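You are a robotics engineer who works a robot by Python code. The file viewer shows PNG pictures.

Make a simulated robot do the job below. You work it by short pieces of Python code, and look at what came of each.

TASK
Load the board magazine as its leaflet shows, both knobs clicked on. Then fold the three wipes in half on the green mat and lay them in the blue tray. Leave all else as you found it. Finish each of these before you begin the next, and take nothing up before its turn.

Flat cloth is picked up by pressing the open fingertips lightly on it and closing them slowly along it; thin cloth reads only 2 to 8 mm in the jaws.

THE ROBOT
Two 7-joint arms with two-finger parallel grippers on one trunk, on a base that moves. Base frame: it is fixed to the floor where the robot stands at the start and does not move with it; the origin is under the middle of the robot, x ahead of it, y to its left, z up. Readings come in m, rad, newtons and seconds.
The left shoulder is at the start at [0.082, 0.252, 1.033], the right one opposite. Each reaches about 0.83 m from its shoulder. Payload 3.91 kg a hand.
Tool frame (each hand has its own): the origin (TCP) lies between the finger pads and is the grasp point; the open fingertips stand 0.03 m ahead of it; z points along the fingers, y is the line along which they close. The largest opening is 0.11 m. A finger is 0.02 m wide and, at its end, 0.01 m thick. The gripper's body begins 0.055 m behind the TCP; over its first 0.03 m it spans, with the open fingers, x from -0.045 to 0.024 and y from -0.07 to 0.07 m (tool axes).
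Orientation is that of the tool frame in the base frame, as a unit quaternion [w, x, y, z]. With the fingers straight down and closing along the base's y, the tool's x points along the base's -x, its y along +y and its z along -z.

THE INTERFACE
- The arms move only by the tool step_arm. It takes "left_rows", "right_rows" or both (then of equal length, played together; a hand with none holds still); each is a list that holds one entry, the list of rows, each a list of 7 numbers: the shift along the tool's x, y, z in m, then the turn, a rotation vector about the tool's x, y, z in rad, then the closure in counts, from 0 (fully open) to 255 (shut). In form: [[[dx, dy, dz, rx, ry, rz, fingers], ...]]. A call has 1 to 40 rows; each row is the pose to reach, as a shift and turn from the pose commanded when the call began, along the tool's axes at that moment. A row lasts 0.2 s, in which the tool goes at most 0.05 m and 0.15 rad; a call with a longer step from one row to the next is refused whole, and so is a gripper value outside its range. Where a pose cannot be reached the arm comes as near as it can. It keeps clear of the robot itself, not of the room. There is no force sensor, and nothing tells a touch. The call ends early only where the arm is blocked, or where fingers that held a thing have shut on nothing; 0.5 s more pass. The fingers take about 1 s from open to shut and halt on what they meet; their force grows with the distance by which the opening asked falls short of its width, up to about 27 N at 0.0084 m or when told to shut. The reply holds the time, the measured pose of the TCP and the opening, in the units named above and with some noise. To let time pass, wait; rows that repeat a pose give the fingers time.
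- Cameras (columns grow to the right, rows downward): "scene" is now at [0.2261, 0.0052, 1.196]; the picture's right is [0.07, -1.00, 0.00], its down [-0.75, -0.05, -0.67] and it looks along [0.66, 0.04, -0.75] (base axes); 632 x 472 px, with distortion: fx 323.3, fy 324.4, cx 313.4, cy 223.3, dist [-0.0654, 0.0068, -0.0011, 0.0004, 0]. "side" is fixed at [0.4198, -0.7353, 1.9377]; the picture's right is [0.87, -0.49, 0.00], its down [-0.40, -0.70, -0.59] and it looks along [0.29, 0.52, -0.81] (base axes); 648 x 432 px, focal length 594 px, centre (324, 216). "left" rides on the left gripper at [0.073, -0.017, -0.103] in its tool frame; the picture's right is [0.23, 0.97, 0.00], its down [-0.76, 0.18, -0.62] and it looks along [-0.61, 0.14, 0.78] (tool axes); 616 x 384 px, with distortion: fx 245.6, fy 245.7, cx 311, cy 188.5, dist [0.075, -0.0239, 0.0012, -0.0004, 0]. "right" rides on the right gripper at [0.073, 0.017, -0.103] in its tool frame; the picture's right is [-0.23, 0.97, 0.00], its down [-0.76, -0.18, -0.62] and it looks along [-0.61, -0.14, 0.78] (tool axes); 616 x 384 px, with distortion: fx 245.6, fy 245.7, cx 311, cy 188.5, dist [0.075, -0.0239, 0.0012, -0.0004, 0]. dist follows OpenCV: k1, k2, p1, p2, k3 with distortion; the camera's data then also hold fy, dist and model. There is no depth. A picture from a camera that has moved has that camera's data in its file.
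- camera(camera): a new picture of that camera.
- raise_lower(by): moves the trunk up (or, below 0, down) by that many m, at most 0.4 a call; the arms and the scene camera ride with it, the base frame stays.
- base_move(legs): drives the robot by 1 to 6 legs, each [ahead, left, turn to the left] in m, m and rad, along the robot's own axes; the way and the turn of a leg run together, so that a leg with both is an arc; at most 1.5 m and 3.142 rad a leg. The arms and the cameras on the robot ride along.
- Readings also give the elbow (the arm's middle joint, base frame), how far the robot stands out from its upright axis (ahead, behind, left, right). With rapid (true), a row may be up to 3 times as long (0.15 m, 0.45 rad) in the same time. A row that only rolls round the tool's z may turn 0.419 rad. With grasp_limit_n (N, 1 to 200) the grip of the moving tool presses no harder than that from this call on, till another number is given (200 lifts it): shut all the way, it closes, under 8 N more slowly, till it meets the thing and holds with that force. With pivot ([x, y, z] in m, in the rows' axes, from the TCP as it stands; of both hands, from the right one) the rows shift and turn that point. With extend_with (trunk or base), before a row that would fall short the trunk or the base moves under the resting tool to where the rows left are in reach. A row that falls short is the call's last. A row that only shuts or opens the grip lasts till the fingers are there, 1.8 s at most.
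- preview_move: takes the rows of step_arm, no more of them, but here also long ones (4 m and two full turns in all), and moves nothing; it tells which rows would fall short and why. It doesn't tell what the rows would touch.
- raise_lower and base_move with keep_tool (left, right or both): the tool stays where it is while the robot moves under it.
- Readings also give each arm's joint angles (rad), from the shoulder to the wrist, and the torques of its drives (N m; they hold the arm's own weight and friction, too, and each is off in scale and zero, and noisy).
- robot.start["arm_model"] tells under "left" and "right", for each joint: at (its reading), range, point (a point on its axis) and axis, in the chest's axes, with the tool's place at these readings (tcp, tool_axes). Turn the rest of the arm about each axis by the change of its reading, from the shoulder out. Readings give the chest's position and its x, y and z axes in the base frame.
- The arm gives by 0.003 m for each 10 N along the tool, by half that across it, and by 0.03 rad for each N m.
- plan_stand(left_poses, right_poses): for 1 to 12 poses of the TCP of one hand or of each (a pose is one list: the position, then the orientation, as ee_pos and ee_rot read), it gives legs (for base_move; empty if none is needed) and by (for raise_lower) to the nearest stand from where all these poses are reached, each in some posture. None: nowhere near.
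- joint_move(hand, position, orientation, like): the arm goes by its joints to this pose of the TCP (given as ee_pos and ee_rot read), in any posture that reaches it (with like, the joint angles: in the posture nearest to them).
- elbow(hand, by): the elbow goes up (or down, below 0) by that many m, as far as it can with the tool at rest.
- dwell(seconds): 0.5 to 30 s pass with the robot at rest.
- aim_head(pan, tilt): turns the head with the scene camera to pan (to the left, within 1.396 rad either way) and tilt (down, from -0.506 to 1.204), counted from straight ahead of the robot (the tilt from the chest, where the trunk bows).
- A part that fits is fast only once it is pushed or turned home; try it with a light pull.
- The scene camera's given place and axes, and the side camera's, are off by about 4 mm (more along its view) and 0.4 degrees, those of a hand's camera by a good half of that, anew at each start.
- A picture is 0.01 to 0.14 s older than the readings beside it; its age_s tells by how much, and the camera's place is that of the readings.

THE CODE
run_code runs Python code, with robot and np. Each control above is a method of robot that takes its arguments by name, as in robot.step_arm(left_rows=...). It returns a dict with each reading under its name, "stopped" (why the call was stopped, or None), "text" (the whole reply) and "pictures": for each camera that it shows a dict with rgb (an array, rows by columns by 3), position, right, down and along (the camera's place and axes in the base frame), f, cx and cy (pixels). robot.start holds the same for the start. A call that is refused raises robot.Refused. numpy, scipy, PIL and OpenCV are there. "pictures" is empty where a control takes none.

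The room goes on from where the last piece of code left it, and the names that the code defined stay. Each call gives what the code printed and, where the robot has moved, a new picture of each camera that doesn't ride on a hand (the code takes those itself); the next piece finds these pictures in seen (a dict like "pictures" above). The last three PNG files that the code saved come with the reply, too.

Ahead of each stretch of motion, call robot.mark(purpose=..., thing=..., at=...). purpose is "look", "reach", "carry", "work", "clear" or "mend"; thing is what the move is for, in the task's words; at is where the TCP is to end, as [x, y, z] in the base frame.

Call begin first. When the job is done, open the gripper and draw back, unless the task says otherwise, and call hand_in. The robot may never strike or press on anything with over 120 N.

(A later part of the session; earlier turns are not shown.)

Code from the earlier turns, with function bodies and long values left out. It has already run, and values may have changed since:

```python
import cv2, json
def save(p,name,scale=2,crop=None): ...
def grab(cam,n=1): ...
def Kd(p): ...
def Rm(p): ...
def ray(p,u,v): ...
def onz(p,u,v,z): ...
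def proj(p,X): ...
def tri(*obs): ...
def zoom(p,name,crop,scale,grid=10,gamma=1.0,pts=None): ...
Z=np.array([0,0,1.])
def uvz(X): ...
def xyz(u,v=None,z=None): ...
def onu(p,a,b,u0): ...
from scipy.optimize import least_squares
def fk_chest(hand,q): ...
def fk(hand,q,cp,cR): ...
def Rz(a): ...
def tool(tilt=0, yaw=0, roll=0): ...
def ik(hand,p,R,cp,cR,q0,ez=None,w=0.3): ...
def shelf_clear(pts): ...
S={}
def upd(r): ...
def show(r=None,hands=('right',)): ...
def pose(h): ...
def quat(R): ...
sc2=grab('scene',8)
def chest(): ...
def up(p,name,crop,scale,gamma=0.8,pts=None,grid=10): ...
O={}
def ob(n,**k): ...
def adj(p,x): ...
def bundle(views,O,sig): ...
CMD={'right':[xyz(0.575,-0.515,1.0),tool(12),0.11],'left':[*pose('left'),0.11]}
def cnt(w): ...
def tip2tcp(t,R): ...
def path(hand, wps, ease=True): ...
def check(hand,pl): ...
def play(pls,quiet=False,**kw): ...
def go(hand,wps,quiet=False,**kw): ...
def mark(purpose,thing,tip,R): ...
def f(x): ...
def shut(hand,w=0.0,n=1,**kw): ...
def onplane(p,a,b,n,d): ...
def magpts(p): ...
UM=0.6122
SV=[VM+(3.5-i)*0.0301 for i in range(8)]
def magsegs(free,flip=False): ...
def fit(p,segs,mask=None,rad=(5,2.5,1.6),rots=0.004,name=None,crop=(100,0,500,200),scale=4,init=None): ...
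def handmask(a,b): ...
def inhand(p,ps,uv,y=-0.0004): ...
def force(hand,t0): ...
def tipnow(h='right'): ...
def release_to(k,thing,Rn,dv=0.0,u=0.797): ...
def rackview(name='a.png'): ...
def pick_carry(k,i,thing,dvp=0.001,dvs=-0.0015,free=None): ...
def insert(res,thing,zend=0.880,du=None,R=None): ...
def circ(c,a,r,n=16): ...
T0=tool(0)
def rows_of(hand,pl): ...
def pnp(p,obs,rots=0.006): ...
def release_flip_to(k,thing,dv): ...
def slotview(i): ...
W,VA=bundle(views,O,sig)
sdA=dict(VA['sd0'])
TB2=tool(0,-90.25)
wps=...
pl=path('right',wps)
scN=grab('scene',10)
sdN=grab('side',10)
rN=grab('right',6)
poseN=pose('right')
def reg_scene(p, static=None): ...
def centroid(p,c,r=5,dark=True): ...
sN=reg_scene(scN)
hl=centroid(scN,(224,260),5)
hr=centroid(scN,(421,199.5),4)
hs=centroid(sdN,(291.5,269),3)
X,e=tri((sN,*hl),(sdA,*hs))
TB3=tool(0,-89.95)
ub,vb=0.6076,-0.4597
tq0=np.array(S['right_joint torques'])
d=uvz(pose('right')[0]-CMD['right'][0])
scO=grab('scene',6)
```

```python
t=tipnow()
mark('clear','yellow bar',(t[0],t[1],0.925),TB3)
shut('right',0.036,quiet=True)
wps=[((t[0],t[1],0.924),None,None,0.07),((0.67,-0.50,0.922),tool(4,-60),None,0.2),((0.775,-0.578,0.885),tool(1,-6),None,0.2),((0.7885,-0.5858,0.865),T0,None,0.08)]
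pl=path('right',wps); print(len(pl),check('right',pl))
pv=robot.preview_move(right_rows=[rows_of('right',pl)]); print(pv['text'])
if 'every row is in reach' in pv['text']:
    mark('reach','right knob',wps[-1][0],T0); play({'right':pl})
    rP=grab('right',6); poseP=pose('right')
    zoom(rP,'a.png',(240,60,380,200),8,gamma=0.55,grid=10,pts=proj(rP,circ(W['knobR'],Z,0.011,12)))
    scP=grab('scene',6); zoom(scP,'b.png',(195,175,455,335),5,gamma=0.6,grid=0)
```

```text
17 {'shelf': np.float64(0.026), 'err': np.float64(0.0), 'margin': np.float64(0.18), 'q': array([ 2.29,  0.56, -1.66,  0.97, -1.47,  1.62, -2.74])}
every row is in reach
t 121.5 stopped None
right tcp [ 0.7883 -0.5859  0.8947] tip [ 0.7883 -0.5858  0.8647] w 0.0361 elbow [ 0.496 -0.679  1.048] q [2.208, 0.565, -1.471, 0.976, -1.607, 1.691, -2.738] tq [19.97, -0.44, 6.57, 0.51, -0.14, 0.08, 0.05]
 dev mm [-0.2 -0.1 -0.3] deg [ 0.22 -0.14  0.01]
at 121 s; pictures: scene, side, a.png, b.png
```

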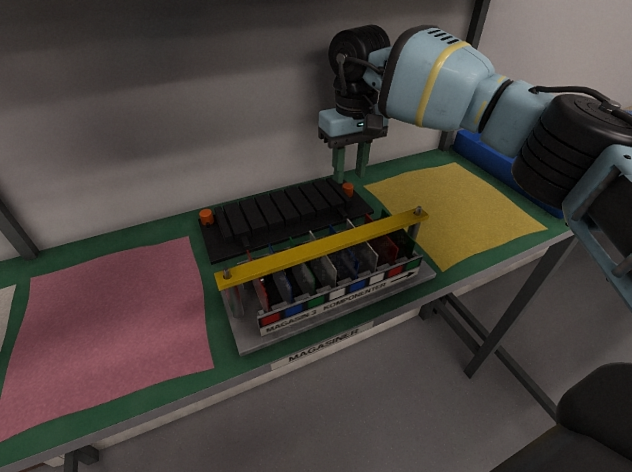

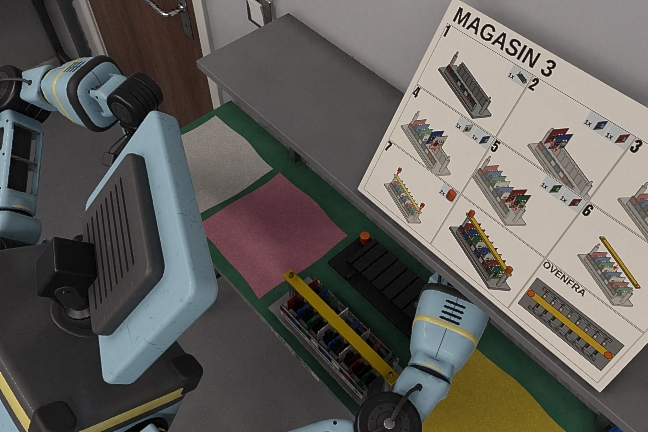

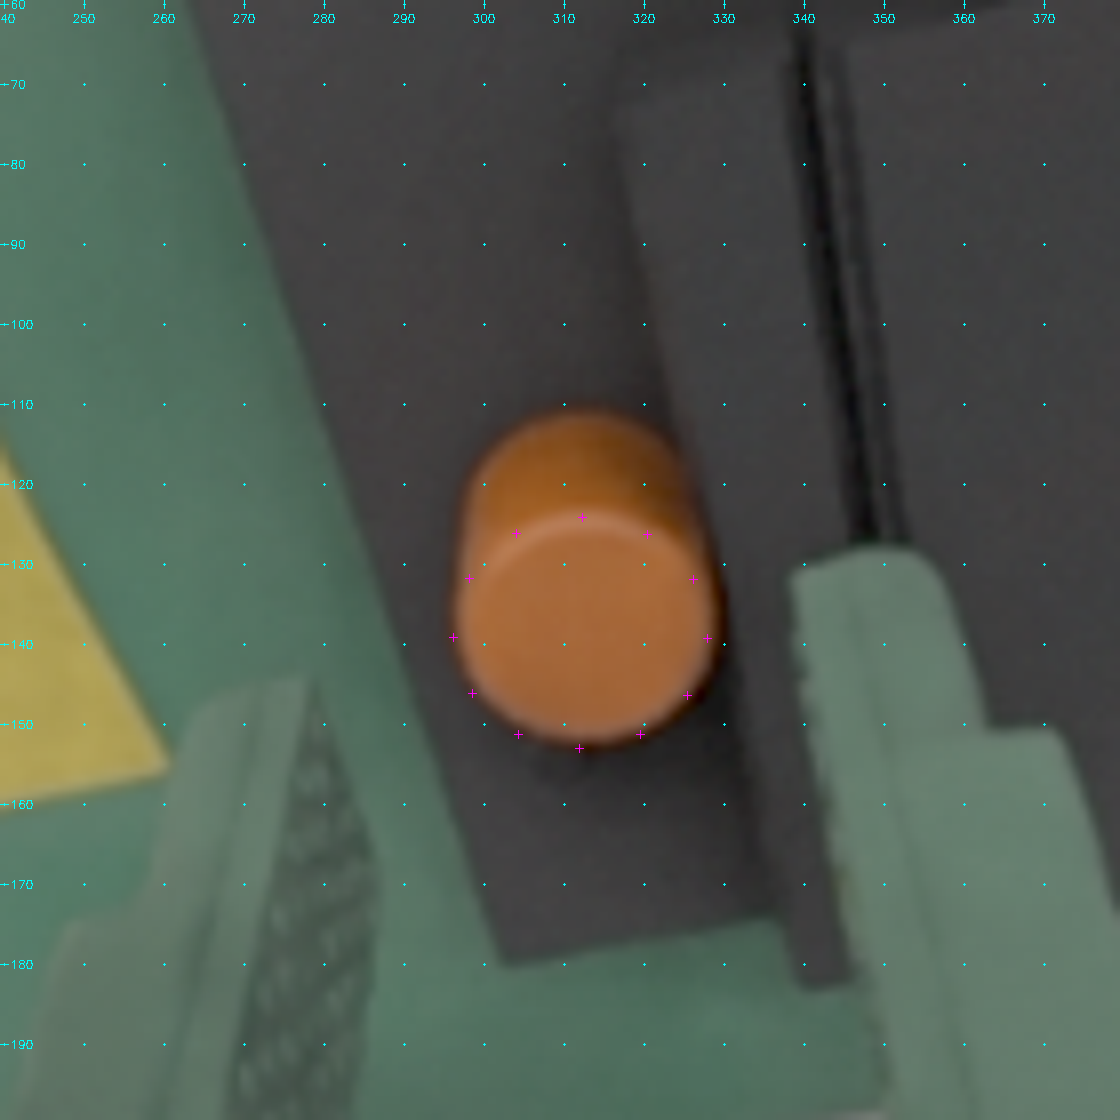

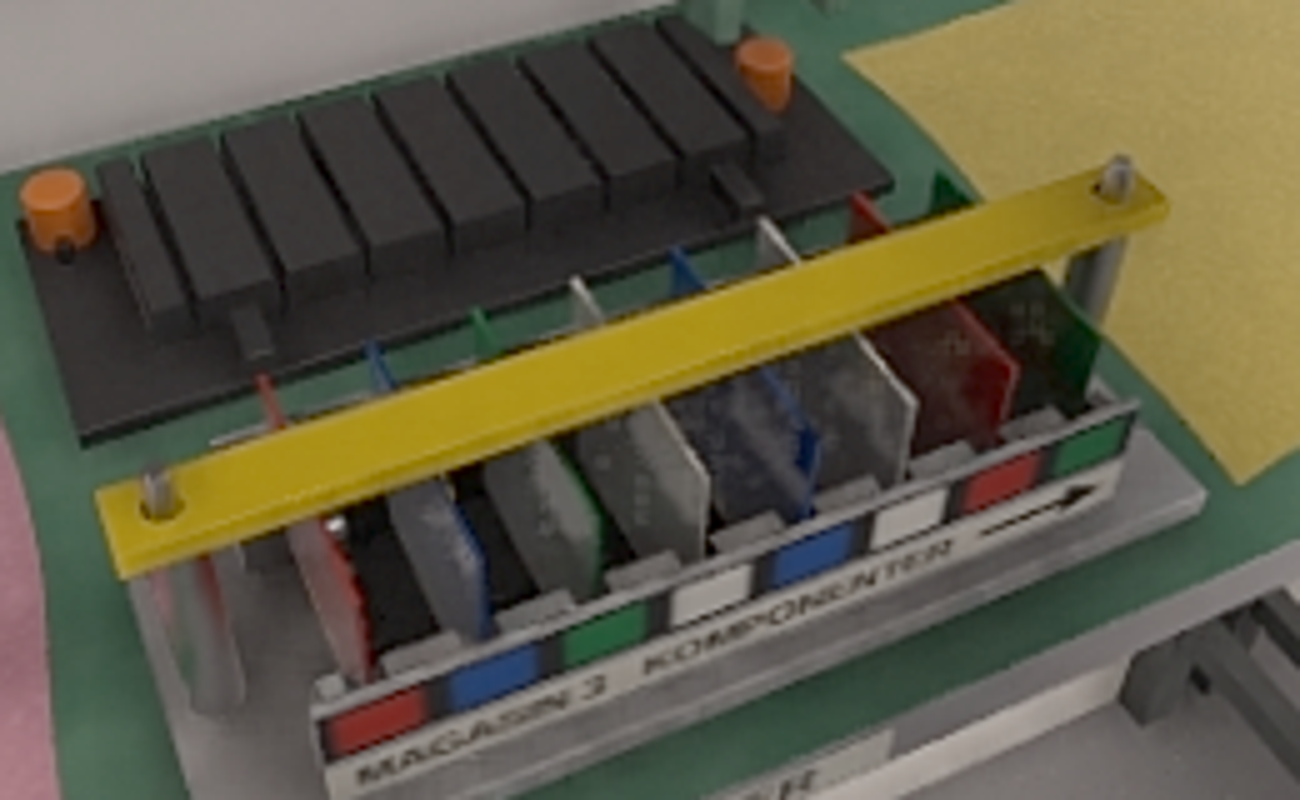

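```python
print(uvz(onz(rP,312.8,137.7,.8435)).round(4))
tq0=np.array(S['right_joint torques'])
mark('reach','right knob',(0.7879,-0.5854,0.8437),T0)
r=go('right',[((0.7879,-0.5854,0.850),None,None,0.05),((0.7879,-0.5854,0.8437),None,None,0.02)]); print(force('right',tq0))
r=shut('right'); poseKn=pose('right')
rQ0=grab('right',4)
if 0.017<S['right_grip_width']<0.024:
    wps=[((0.7879,-0.5854,0.85),None,None,0.03),((0.7879,-0.5854,0.87),None,None,0.1),((0.70,-0.592,0.918),None,None,0.17),((0.655,-0.595,0.938),None,None,0.13),((0.628,-0.595,0.944),None,None,0.07)]
    pl=path('right',wps); print(len(pl),check('right',pl))
    mark('carry','right knob',wps[-1][0],T0); r=play({'right':pl})
    rQ=grab('right',8); poseQ=pose('right')
    zoom(rQ,'a.png',(250,70,370,190),9,gamma=0.55,grid=10,pts=proj(rQ,[W['pinR'],W['shR']+Z*.008]))
    zoom(rQ0,'b.png',(250,90,370,190),7,gamma=0.55,grid=10)
```

```text
[ 0.7918 -0.5855  0.8435]
t 122.6 stopped None
right tcp [ 0.7878 -0.5856  0.8733] tip [ 0.7879 -0.5856  0.8433] w 0.0361 elbow [ 0.495 -0.681  1.038] q [2.173, 0.574, -1.475, 0.991, -1.62, 1.655, -2.728] tq [19.68, 0.03, 6.75, 0.28, -0.04, 0.06, 0.02]
 dev mm [-0.1 -0.2 -0.4] deg [ 0.1  -0.13 -0.1 ]
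[0.  0.6 0.2]
t 123.4 stopped None
right tcp [ 0.7878 -0.5856  0.8733] tip [ 0.7879 -0.5856  0.8433] w 0.0196 elbow [ 0.495 -0.681  1.038] q [2.173, 0.574, -1.475, 0.991, -1.62, 1.655, -2.728] tq [19.52, 0.38, 6.94, 0.52, -0.02, 0.03, 0.06]
 dev mm [-0.1 -0.2 -0.4] deg [ 0.1  -0.13 -0.1 ]
10 {'shelf': np.float64(0.007), 'err': np.float64(0.0), 'margin': np.float64(0.02), 'q': array([ 2.13,  0.95, -1.12,  1.76, -1.51,  1.99, -2.32])}
t 125.9 stopped None
right tcp [ 0.6276 -0.5949  0.9739] tip [ 0.6277 -0.5949  0.9439] w 0.0196 elbow [ 0.403 -0.786  1.073] q [2.328, 0.986, -1.398, 1.766, -1.415, 1.855, -2.335] tq [13.45, -1.53, 8.3, -0.88, 0.02, 0.08, 0.01]
 dev mm [-0.4  0.1 -0.1] deg [ 0.1  -0.13  0.01]
at 126 s; pictures: scene, side, a.png, b.png
```

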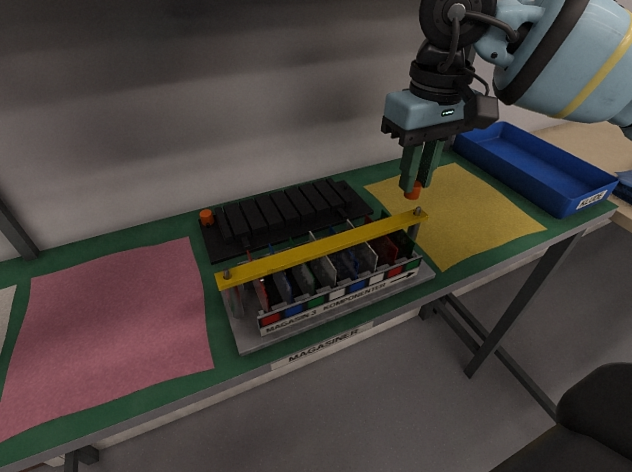

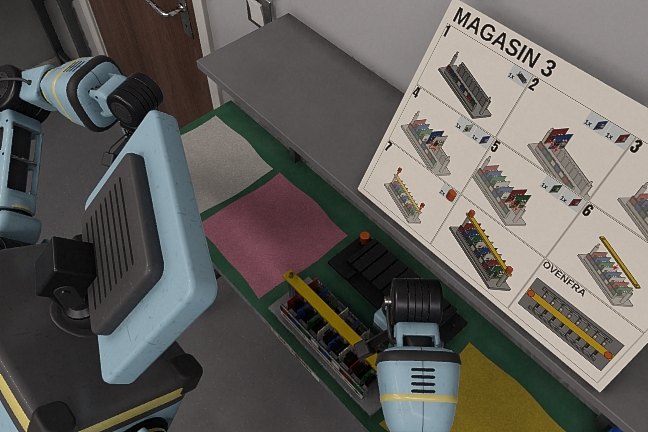

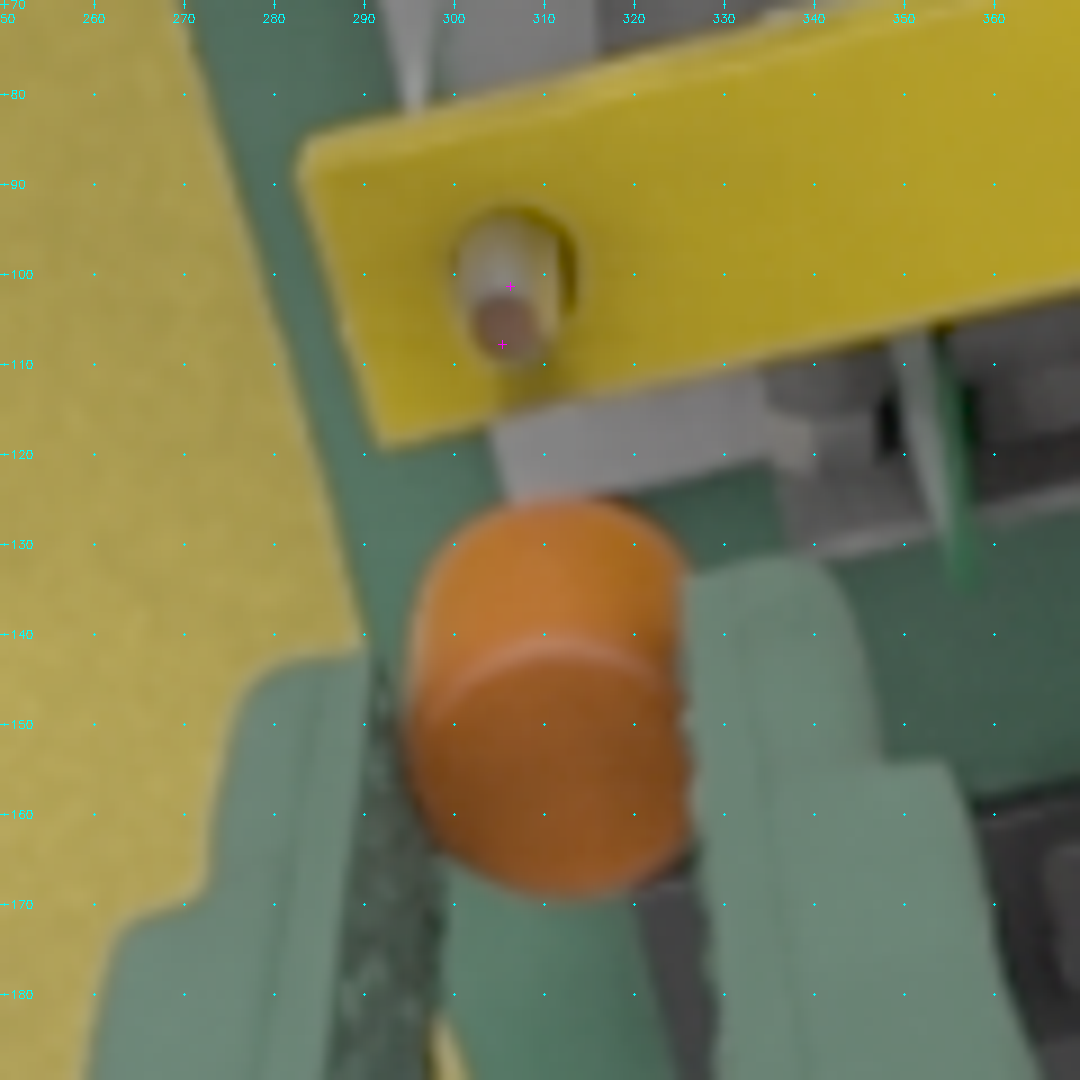

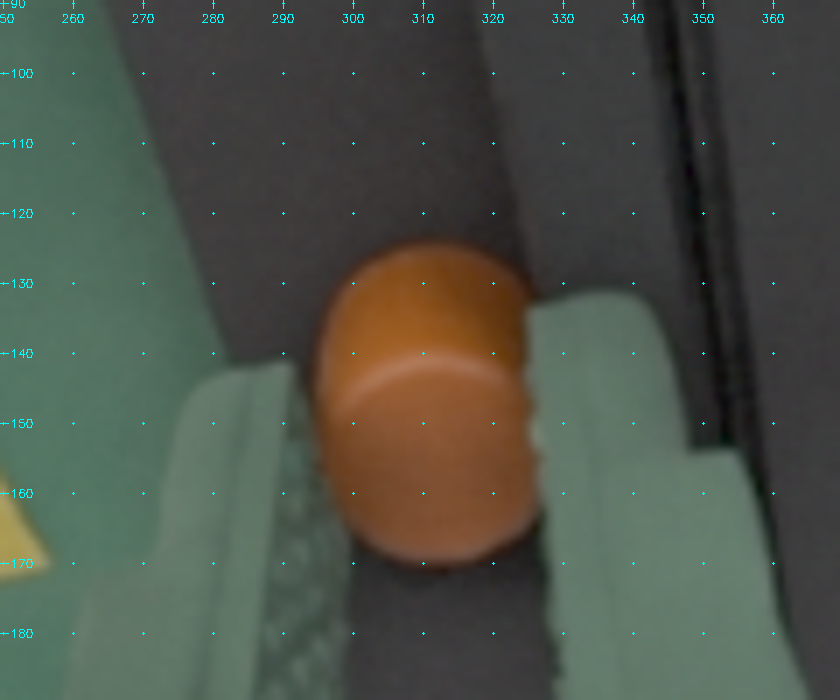

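```python
for nm,uv,z in(('pin',(305.8,105.3),.9165),('pin',(305.8,105.3),.9145),('hole',(306.7,99.5),.9065),('knobtop',(311.7,155.2),.9441),('knob near bottom',(311.7,124.4),.9241),('knob near top',(311.3,140.6),.9441),('knob far top',(312.3,169.8),.9441),('barN',(283,88),.9065),('barF',(291.7,119.5),.9065)):
    print(nm,(uvz(onz(rQ,*uv,z))*1000).round(1))
scQ=grab('scene',8); sQ=reg_scene(scQ)
zoom(sQ,'a.png',(390,165,450,235),12,gamma=0.6,grid=5,pts=proj(sQ,[W['pinR'],xyz(.6321,-.5949,.9241),xyz(.6321,-.5949,.9441)]))
```

```text
pin [ 610.7 -594.5  916.5]
pin [ 611.4 -594.7  914.5]
hole [ 610.5 -593.9  906.5]
knobtop [ 632.1 -595.6  944.1]
knob near bottom [ 621.  -593.   924.1]
knob near top [ 622.2 -593.6  944.1]
knob far top [ 642.9 -597.7  944.1]
barN [ 599.7 -607.5  906.5]
barF [ 621.8 -607.9  906.5]
shift [-0.1   0.04] 11
at 126 s; pictures: a.png
```

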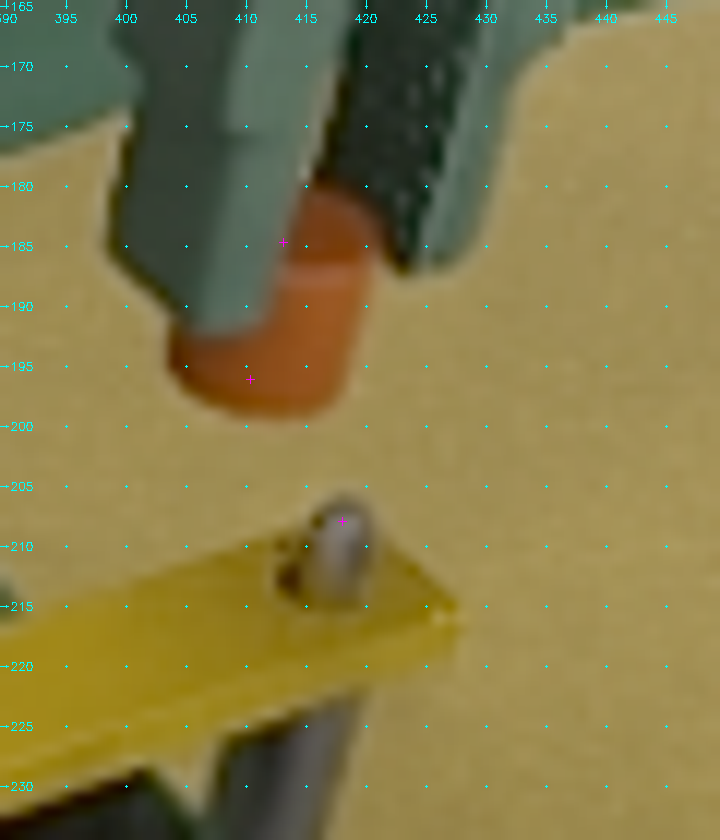

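```python
uk,vk=0.6070,-0.5942
mark('carry','right knob',(uk,vk,0.9263),T0)
r=go('right',[((uk,vk,0.941),None,None,0.06),((uk,vk,0.938),None,None,0.02)],quiet=True); tq0=np.array(S['right_joint torques']); show()
r=go('right',[((uk,vk,0.9262),None,None,0.015)]); print(force('right',tq0))
def knobshots(cx,cy):
    s=grab('scene',8); zoom(s,'a.png',(cx-30,cy-40,cx+30,cy+25),12,gamma=0.6,grid=5)
    p=grab('right',5); zoom(p,'b.png',(260,90,360,190),7,gamma=0.55,grid=10); return s,p
s1,p1=knobshots(418,208)
```

```text
t 126.7 stopped None
right tcp [ 0.6071 -0.5945  0.9671] tip [ 0.6071 -0.5945  0.9371] w 0.0196 elbow [ 0.39  -0.795  1.068] q [2.314, 1.035, -1.386, 1.857, -1.401, 1.848, -2.292] tq [13.01, -1.73, 8.29, -1.07, -0.09, 0.03, 0.07]
t 127.8 stopped None
right tcp [ 0.6066 -0.5941  0.9573] tip [ 0.6067 -0.5941  0.9273] w 0.0196 elbow [ 0.389 -0.797  1.064] q [2.293, 1.042, -1.391, 1.873, -1.417, 1.829, -2.29] tq [11.23, -0.66, 7.36, -0.38, 0.01, -0.12, 0.08]
 dev mm [-0.4  0.1  1.1] deg [-0.01 -0.11  0.01]
[1.9 1.1 3.3]
at 128 s; pictures: scene, side, a.png, b.png
```

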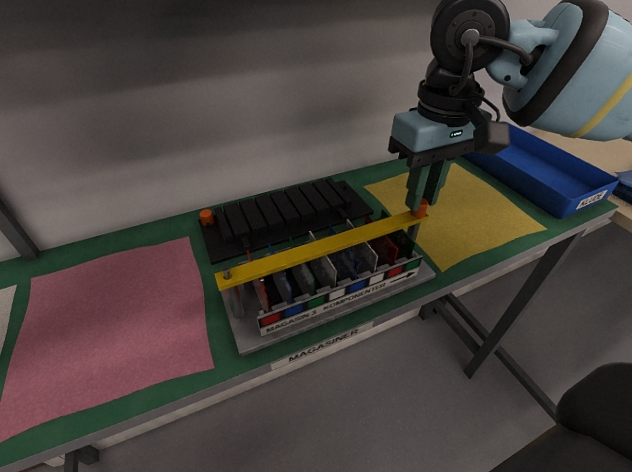

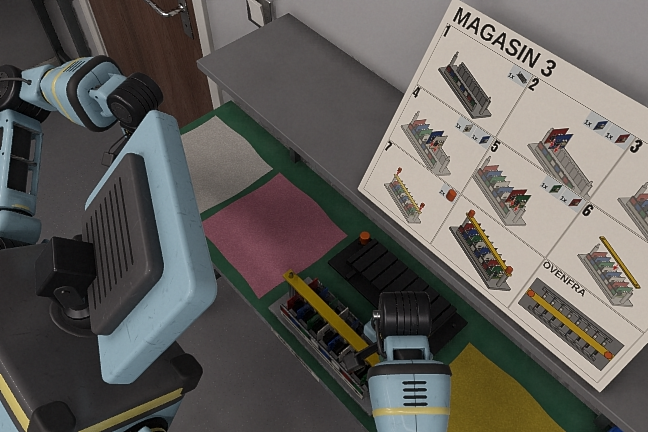

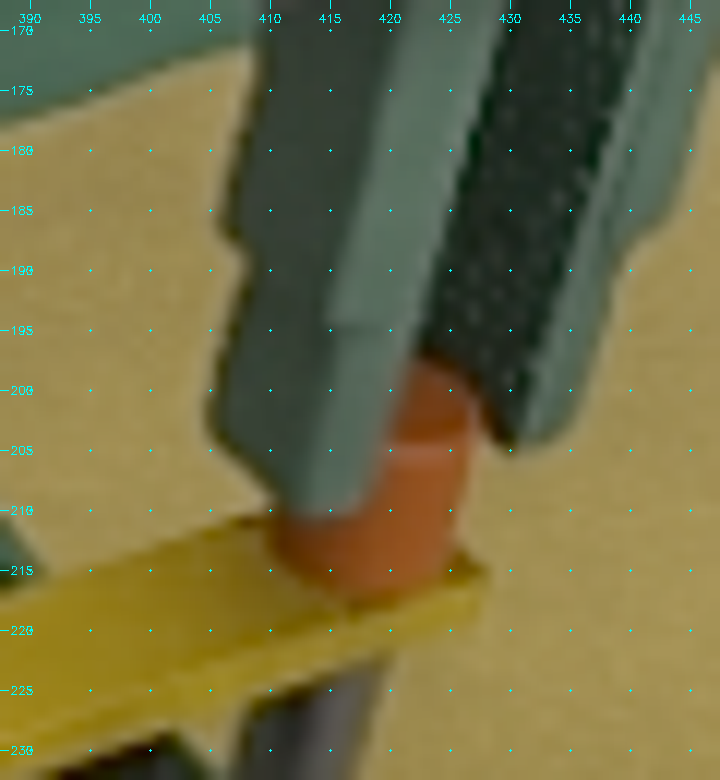

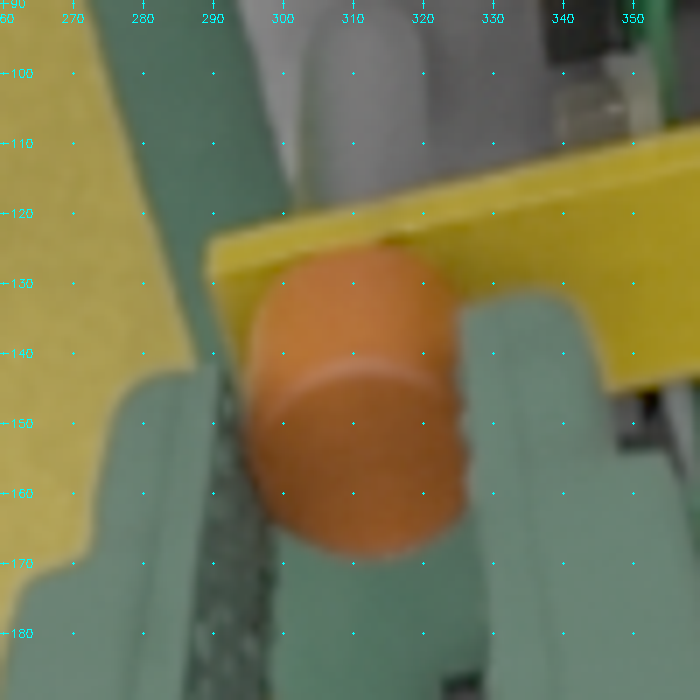

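```python
mark('work','right knob',(uk,vk,0.9245),T0)
r=go('right',[((uk,vk,0.9205),None,None,0.015)]); print(force('right',tq0))
s2,p2=knobshots(418,208)
```

```text
t 128.4 stopped None
right tcp [ 0.6062 -0.594   0.9568] tip [ 0.6064 -0.594   0.9268] w 0.0196 elbow [ 0.389 -0.797  1.063] q [2.29, 1.044, -1.389, 1.874, -1.421, 1.826, -2.29] tq [7.36, -1.61, 3.8, -0.6, -0.14, -0.38, 0.02]
 dev mm [-0.8  0.2  6.3] deg [-0.04 -0.34  0.01]
[-1.  -0.2 14.3]
at 128 s; pictures: scene, side, a.png, b.png
```

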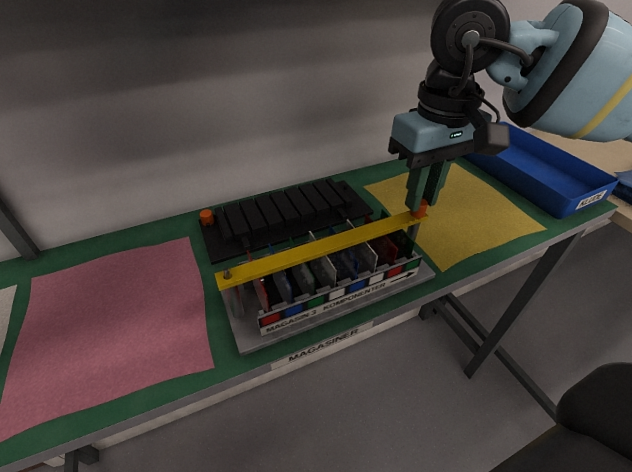

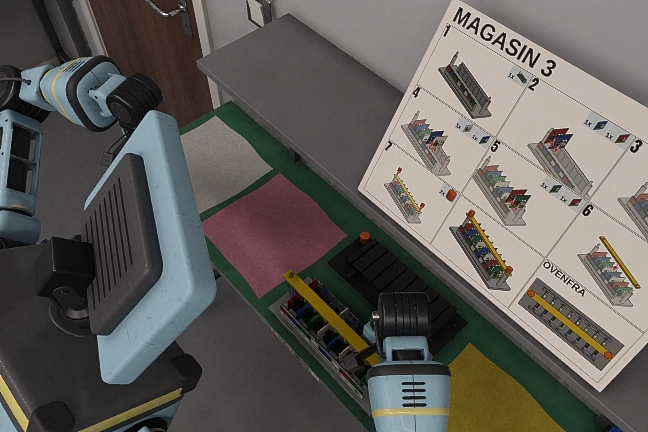

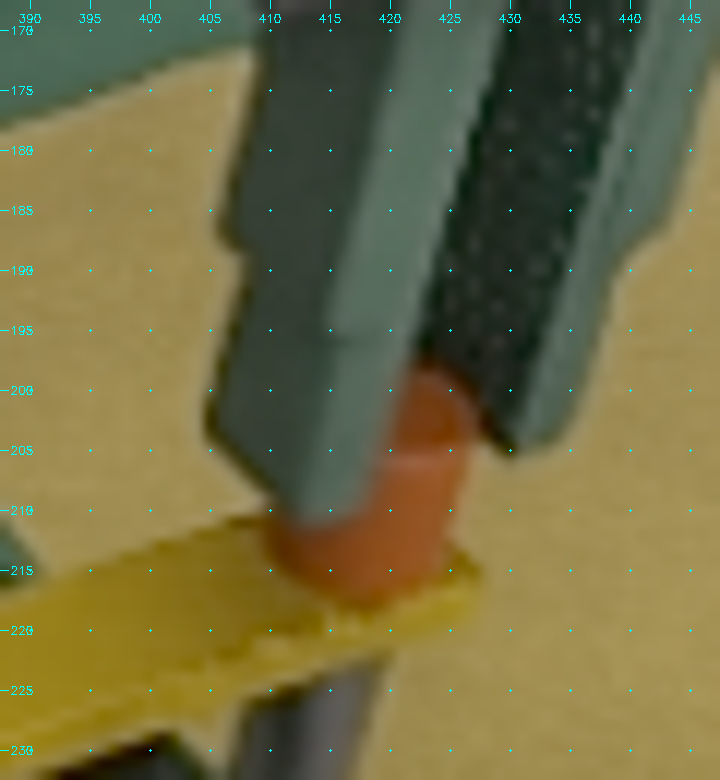

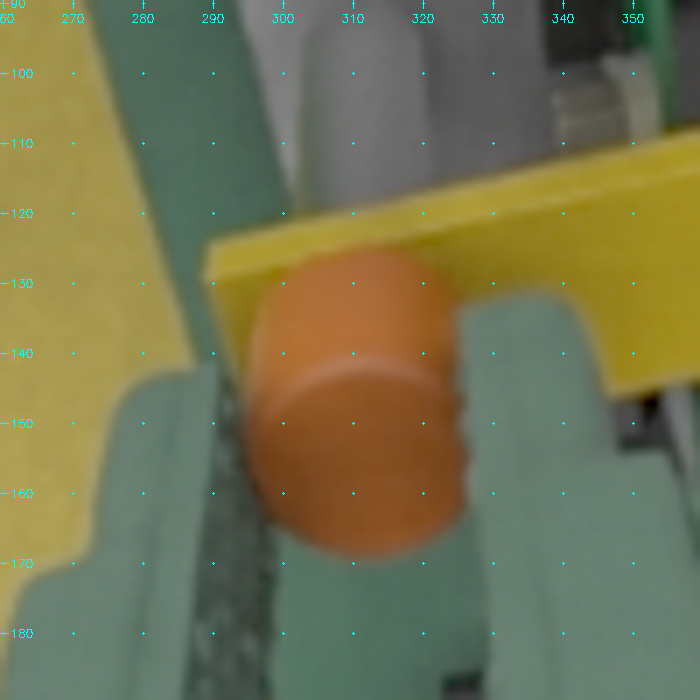

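```python
r=go('right',[((uk,vk,0.917),None,None,0.015)]); print(force('right',tq0))
zs=uvz(pose('right')[0])[2]-0.03
r=go('right',[((uk,vk,zs+0.0032),None,None,0.02)]); print(force('right',tq0))
s3,p3=knobshots(418,208)
print('magazine shift px',cv2.phaseCorrelate(s1['rgb'][250:290,385:440].mean(2),s3['rgb'][250:290,385:440].mean(2))[0])
```

```text
t 129.0 stopped None
right tcp [ 0.6058 -0.5938  0.9557] tip [ 0.606  -0.5938  0.9257] w 0.0196 elbow [ 0.389 -0.797  1.063] q [2.288, 1.044, -1.389, 1.876, -1.424, 1.824, -2.29] tq [6.12, -1.76, 2.54, -0.43, -0.11, -0.57, 0.02]
 dev mm [-1.2  0.4  8.7] deg [-0.04 -0.34 -0.1 ]
[-1.3 -0.6 17.8]
t 129.8 stopped None
right tcp [ 0.6061 -0.5939  0.9558] tip [ 0.6059 -0.5939  0.9258] w 0.0196 elbow [ 0.39  -0.797  1.063] q [2.288, 1.042, -1.388, 1.871, -1.415, 1.833, -2.288] tq [15.18, -0.84, 10.3, -1.84, -0.47, 0.11, 0.05]
 dev mm [-0.9  0.3 -3.1] deg [0.04 0.34 0.01]
[-1.   2.2 -5.6]
magazine shift px (0.1195488426594018, -0.02414651710341076)
at 130 s; pictures: scene, side, a.png, b.png
```

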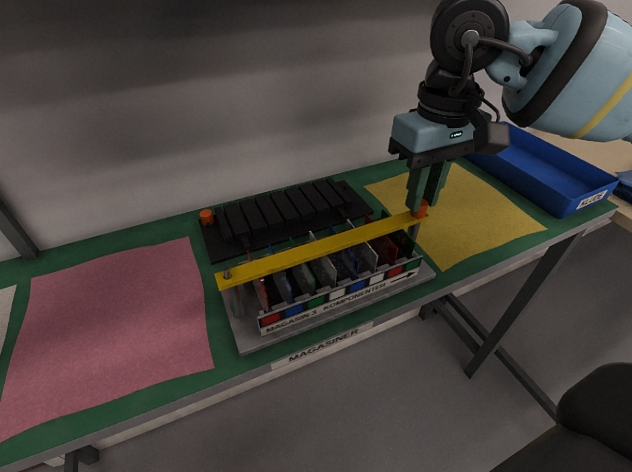

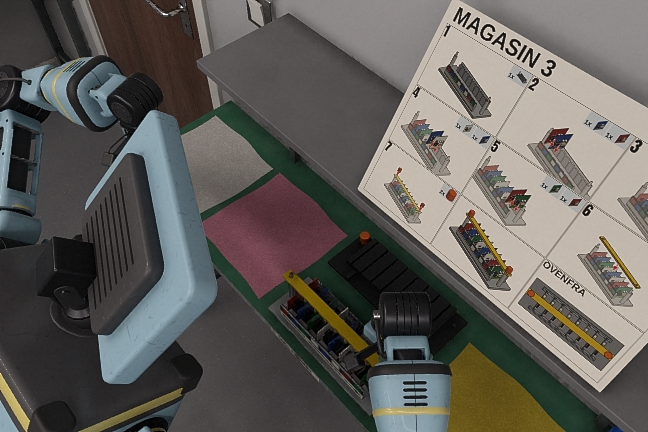

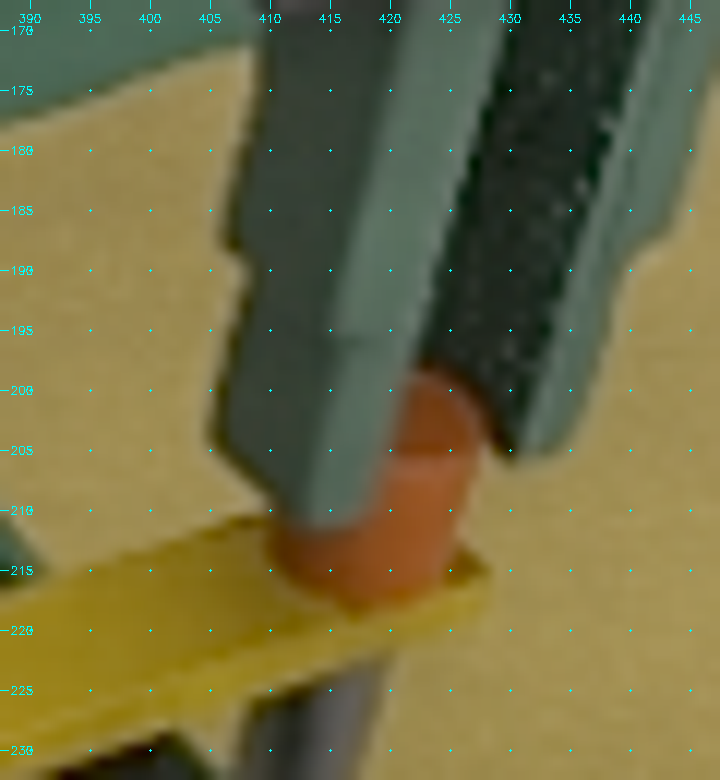

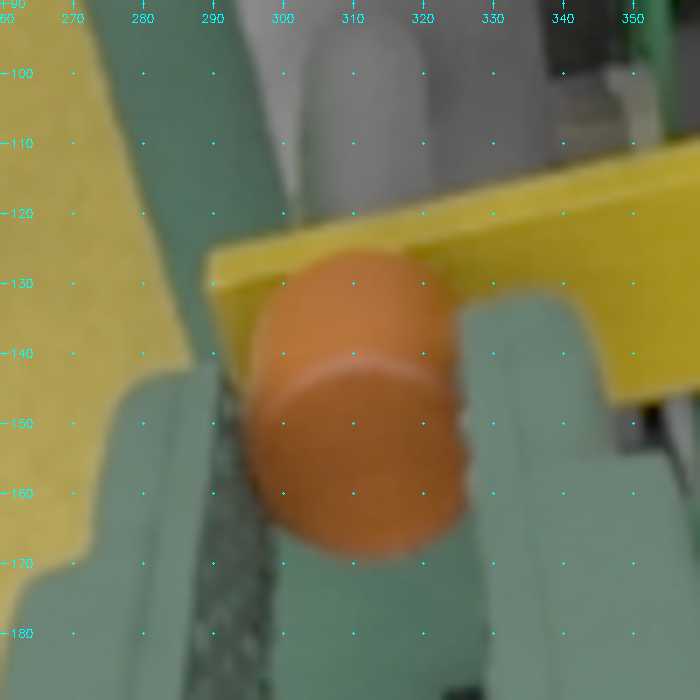

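```python
mark('clear','right knob',(uk,vk,0.942),T0)
p_,R_,w_=CMD['right']
play({'right':[(tip2tcp((uk-0.0005,vk,0.927),T0),T0,0.022),(tip2tcp((uk-0.0005,vk,0.927),T0),T0,0.036)]},quiet=True)
T9=tool(9)
wps=[((uk,vk,0.941),None,None,0.06),((0.625,-0.57,0.941),tool(6),None,0.14),((0.70,-0.47,0.92),tool(11),None,0.2),((0.805,-0.333,0.88),T9,None,0.2),((0.8196,-0.3184,0.865),T9,None,0.07)]
pl=path('right',wps); print(len(pl),check('right',pl))
pv=robot.preview_move(right_rows=[rows_of('right',pl+[(tip2tcp((0.8196,-0.3184,0.844),T9),T9,0.036)])]); print(pv['text'])
if 'every row is in reach' in pv['text']:
    mark('reach','left knob',wps[-1][0],T9); play({'right':pl})
    rP=grab('right',6); poseP=pose('right')
    zoom(rP,'a.png',(240,60,380,200),7,gamma=0.55,grid=10,pts=proj(rP,circ(W['knobL'],Z,0.011,12)))
    scP=grab('scene',6); zoom(scP,'b.png',(195,175,455,335),5,gamma=0.6,grid=0)
```

```text
15 {'shelf': np.float64(0.02), 'err': np.float64(0.0), 'margin': np.float64(0.15), 'q': array([ 2.25, -0.01, -1.59,  0.69, -1.6 ,  1.51, -2.44])}
every row is in reach
t 133.9 stopped None
right tcp [ 0.8149 -0.3182  0.8935] tip [ 0.8197 -0.3181  0.8639] w 0.0357 elbow [ 0.532 -0.493  1.054] q [2.217, -0.005, -1.492, 0.7, -1.695, 1.539, -2.443] tq [20.62, 1.02, 5.21, 0.49, -0.2, -0.19, 0.1]
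 dev mm [ 0.   0.2 -1.1] deg [ 0.25 -0.14 -0.04]
at 134 s; pictures: scene, side, a.png, b.png
```

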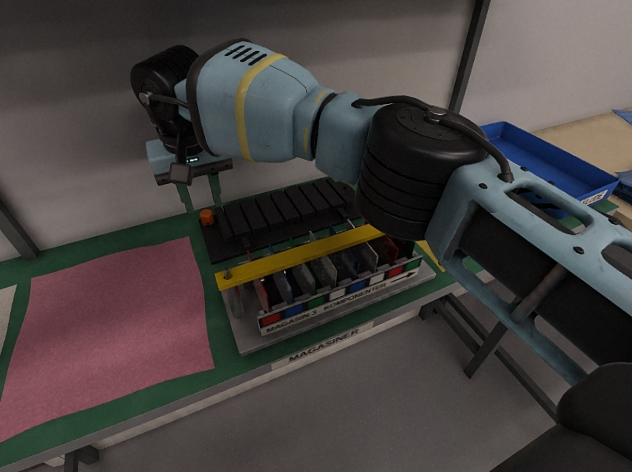

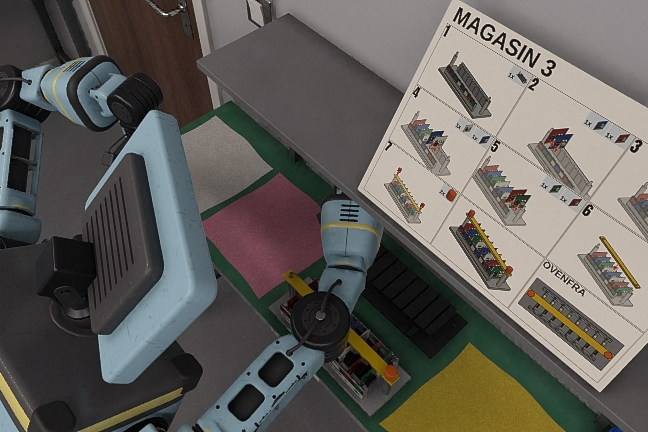

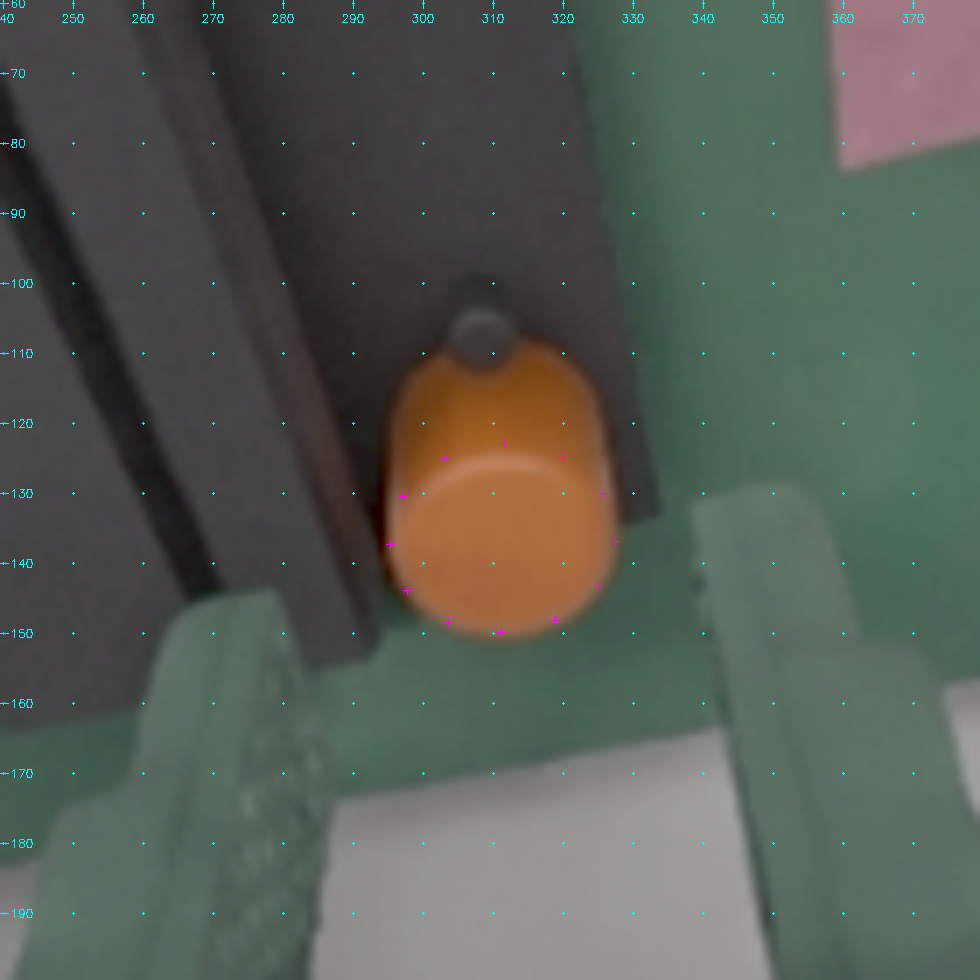

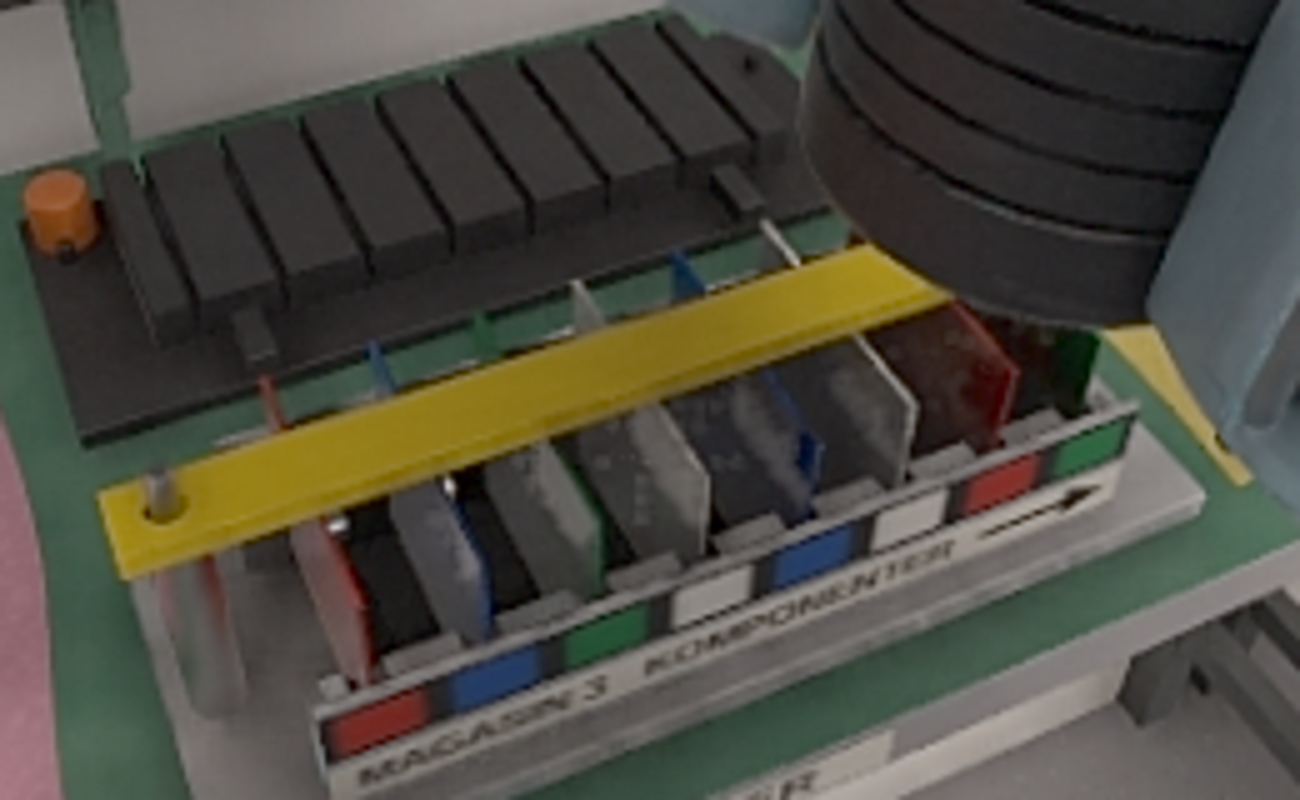

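```python
print(uvz(onz(rP,311.3,137.4,.8437)).round(4))
tq0=np.array(S['right_joint torques'])
g=(0.8208,-0.3183,0.8448)
mark('reach','left knob',g,T9)
r=go('right',[((g[0],g[1],0.851),None,None,0.05),(g,None,None,0.02)]); print(force('right',tq0))
r=shut('right'); poseKn=pose('right')
rQ0=grab('right',4)
if 0.017<S['right_grip_width']<0.024:
    wps=[((g[0],g[1],0.851),None,None,0.03),((g[0],g[1],0.871),None,None,0.1),((0.70,-0.32,0.917),None,None,0.19),((0.655,-0.321,0.938),None,None,0.13),((0.629,-0.321,0.945),None,None,0.07)]
    pl=path('right',wps); c=check('right',pl); print(len(pl),c)
    if c['shelf']>0.005:
        mark('carry','left knob',wps[-1][0],T9); r=play({'right':pl})
        rQ=grab('right',8); poseQ=pose('right')
        zoom(rQ,'a.png',(250,70,370,190),9,gamma=0.55,grid=10,pts=proj(rQ,[W['pinL'],W['shL']+Z*.008]))
        zoom(rQ0,'b.png',(250,90,370,190),5,gamma=0.55,grid=10)
```

```text
[ 0.8258 -0.3186  0.8437]
t 135.0 stopped None
right tcp [ 0.8159 -0.3184  0.8743] tip [ 0.8207 -0.3183  0.8447] w 0.0357 elbow [ 0.532 -0.494  1.044] q [2.189, -0.003, -1.503, 0.705, -1.707, 1.51, -2.438] tq [19.81, -0.12, 5.04, 0.3, -0.09, -0.24, 0.03]
 dev mm [-0.2 -0.1 -0.1] deg [ 0.25 -0.14 -0.04]
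[-0.6 -1.5  1.6]
t 135.5 stopped None
right tcp [ 0.8158 -0.3185  0.8743] tip [ 0.8204 -0.3187  0.8447] w 0.0193 elbow [ 0.532 -0.491  1.044] q [2.19, -0.012, -1.506, 0.693, -1.707, 1.515, -2.443] tq [19.46, -0.12, 4.96, 0.72, 0.03, -0.21, 0.07]
 dev mm [-0.3 -0.2 -0.1] deg [-0.31  0.03  0.03]
11 {'shelf': np.float64(0.018), 'err': np.float64(0.0), 'margin': np.float64(0.08), 'q': array([ 2.16,  0.3 , -1.18,  1.72, -1.68,  1.93, -1.77])}
t 138.1 stopped None
right tcp [ 0.6235 -0.3207  0.9745] tip [ 0.6281 -0.3208  0.9449] w 0.0193 elbow [ 0.516 -0.611  1.095] q [2.342, 0.347, -1.4, 1.723, -1.522, 1.747, -1.766] tq [16.48, 0.3, 8.51, -1.54, -0.11, 0.09, 0.01]
 dev mm [-0.8  0.3 -0.1] deg [-0.31  0.03  0.03]
at 138 s; pictures: scene, side, a.png, b.png
```

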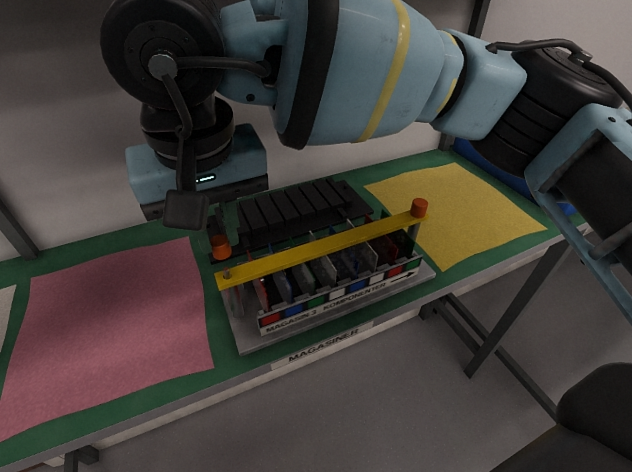

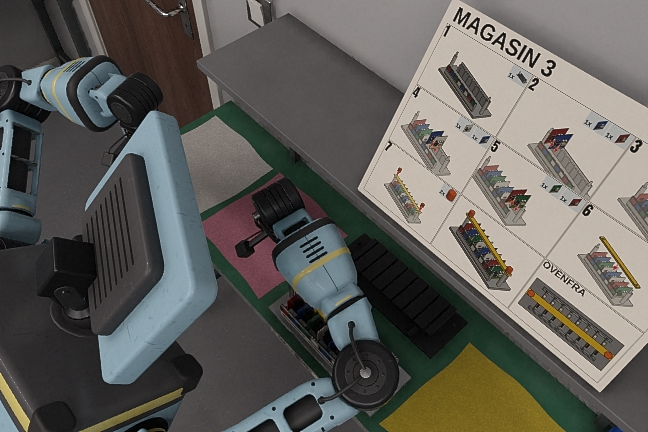

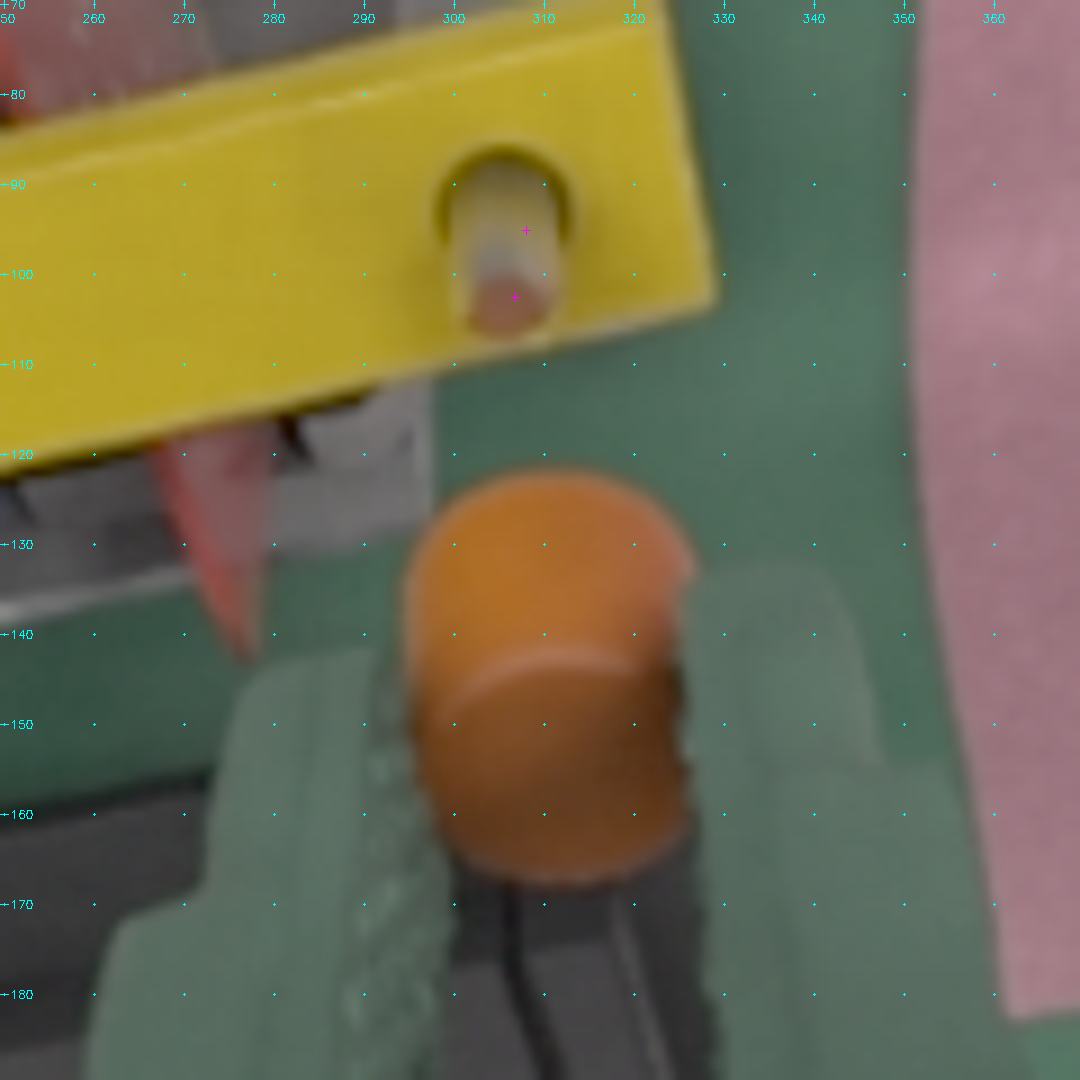

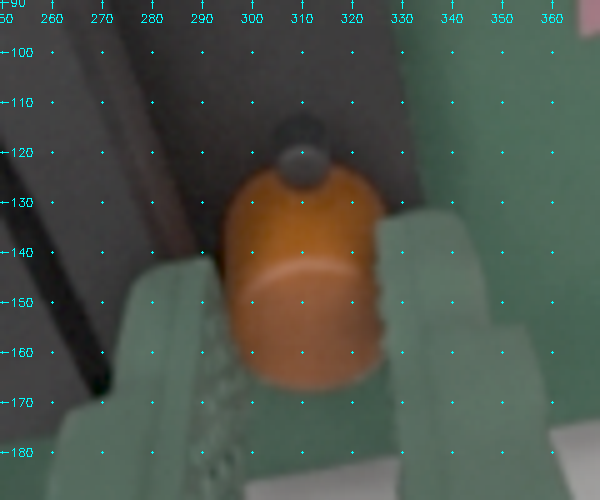

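```python
for nm,uv,z in(('pin',(305.8,103.3),.9165),('hole',(305.7,92.8),.9065),('knobtop',(311.7,154.7),.9439),('knob near bottom',(310.7,121.4),.9239),('knob near top',(311.3,141.3),.9439),('knob far top',(312,168),.9439),('barN',(323.5,72),.9065),('barF',(329.3,103.3),.9065)):
    print(nm,(uvz(onz(rQ,*uv,z))*1000).round(1))
scQ=grab('scene',8); sQ=reg_scene(scQ)
zoom(sQ,'a.png',(195,225,255,295),12,gamma=0.6,grid=5,pts=proj(sQ,[W['pinL']]+circ(xyz(.6335,-.3188,.9239),Z,.011,8)+circ(xyz(.6335,-.3188,.9439),Z,.011,8)))
```

```text
pin [ 613.5 -320.   916.5]
hole [ 611.5 -319.4  906.5]
knobtop [ 633.5 -321.6  943.9]
knob near bottom [ 622.5 -319.1  923.9]
knob near top [ 623.4 -319.5  943.9]
knob far top [ 644.7 -323.9  943.9]
barN [ 601.4 -305.4  906.5]
barF [ 622.6 -305.4  906.5]
shift [ 0.01 -0.17] 12
at 138 s; pictures: a.png
```

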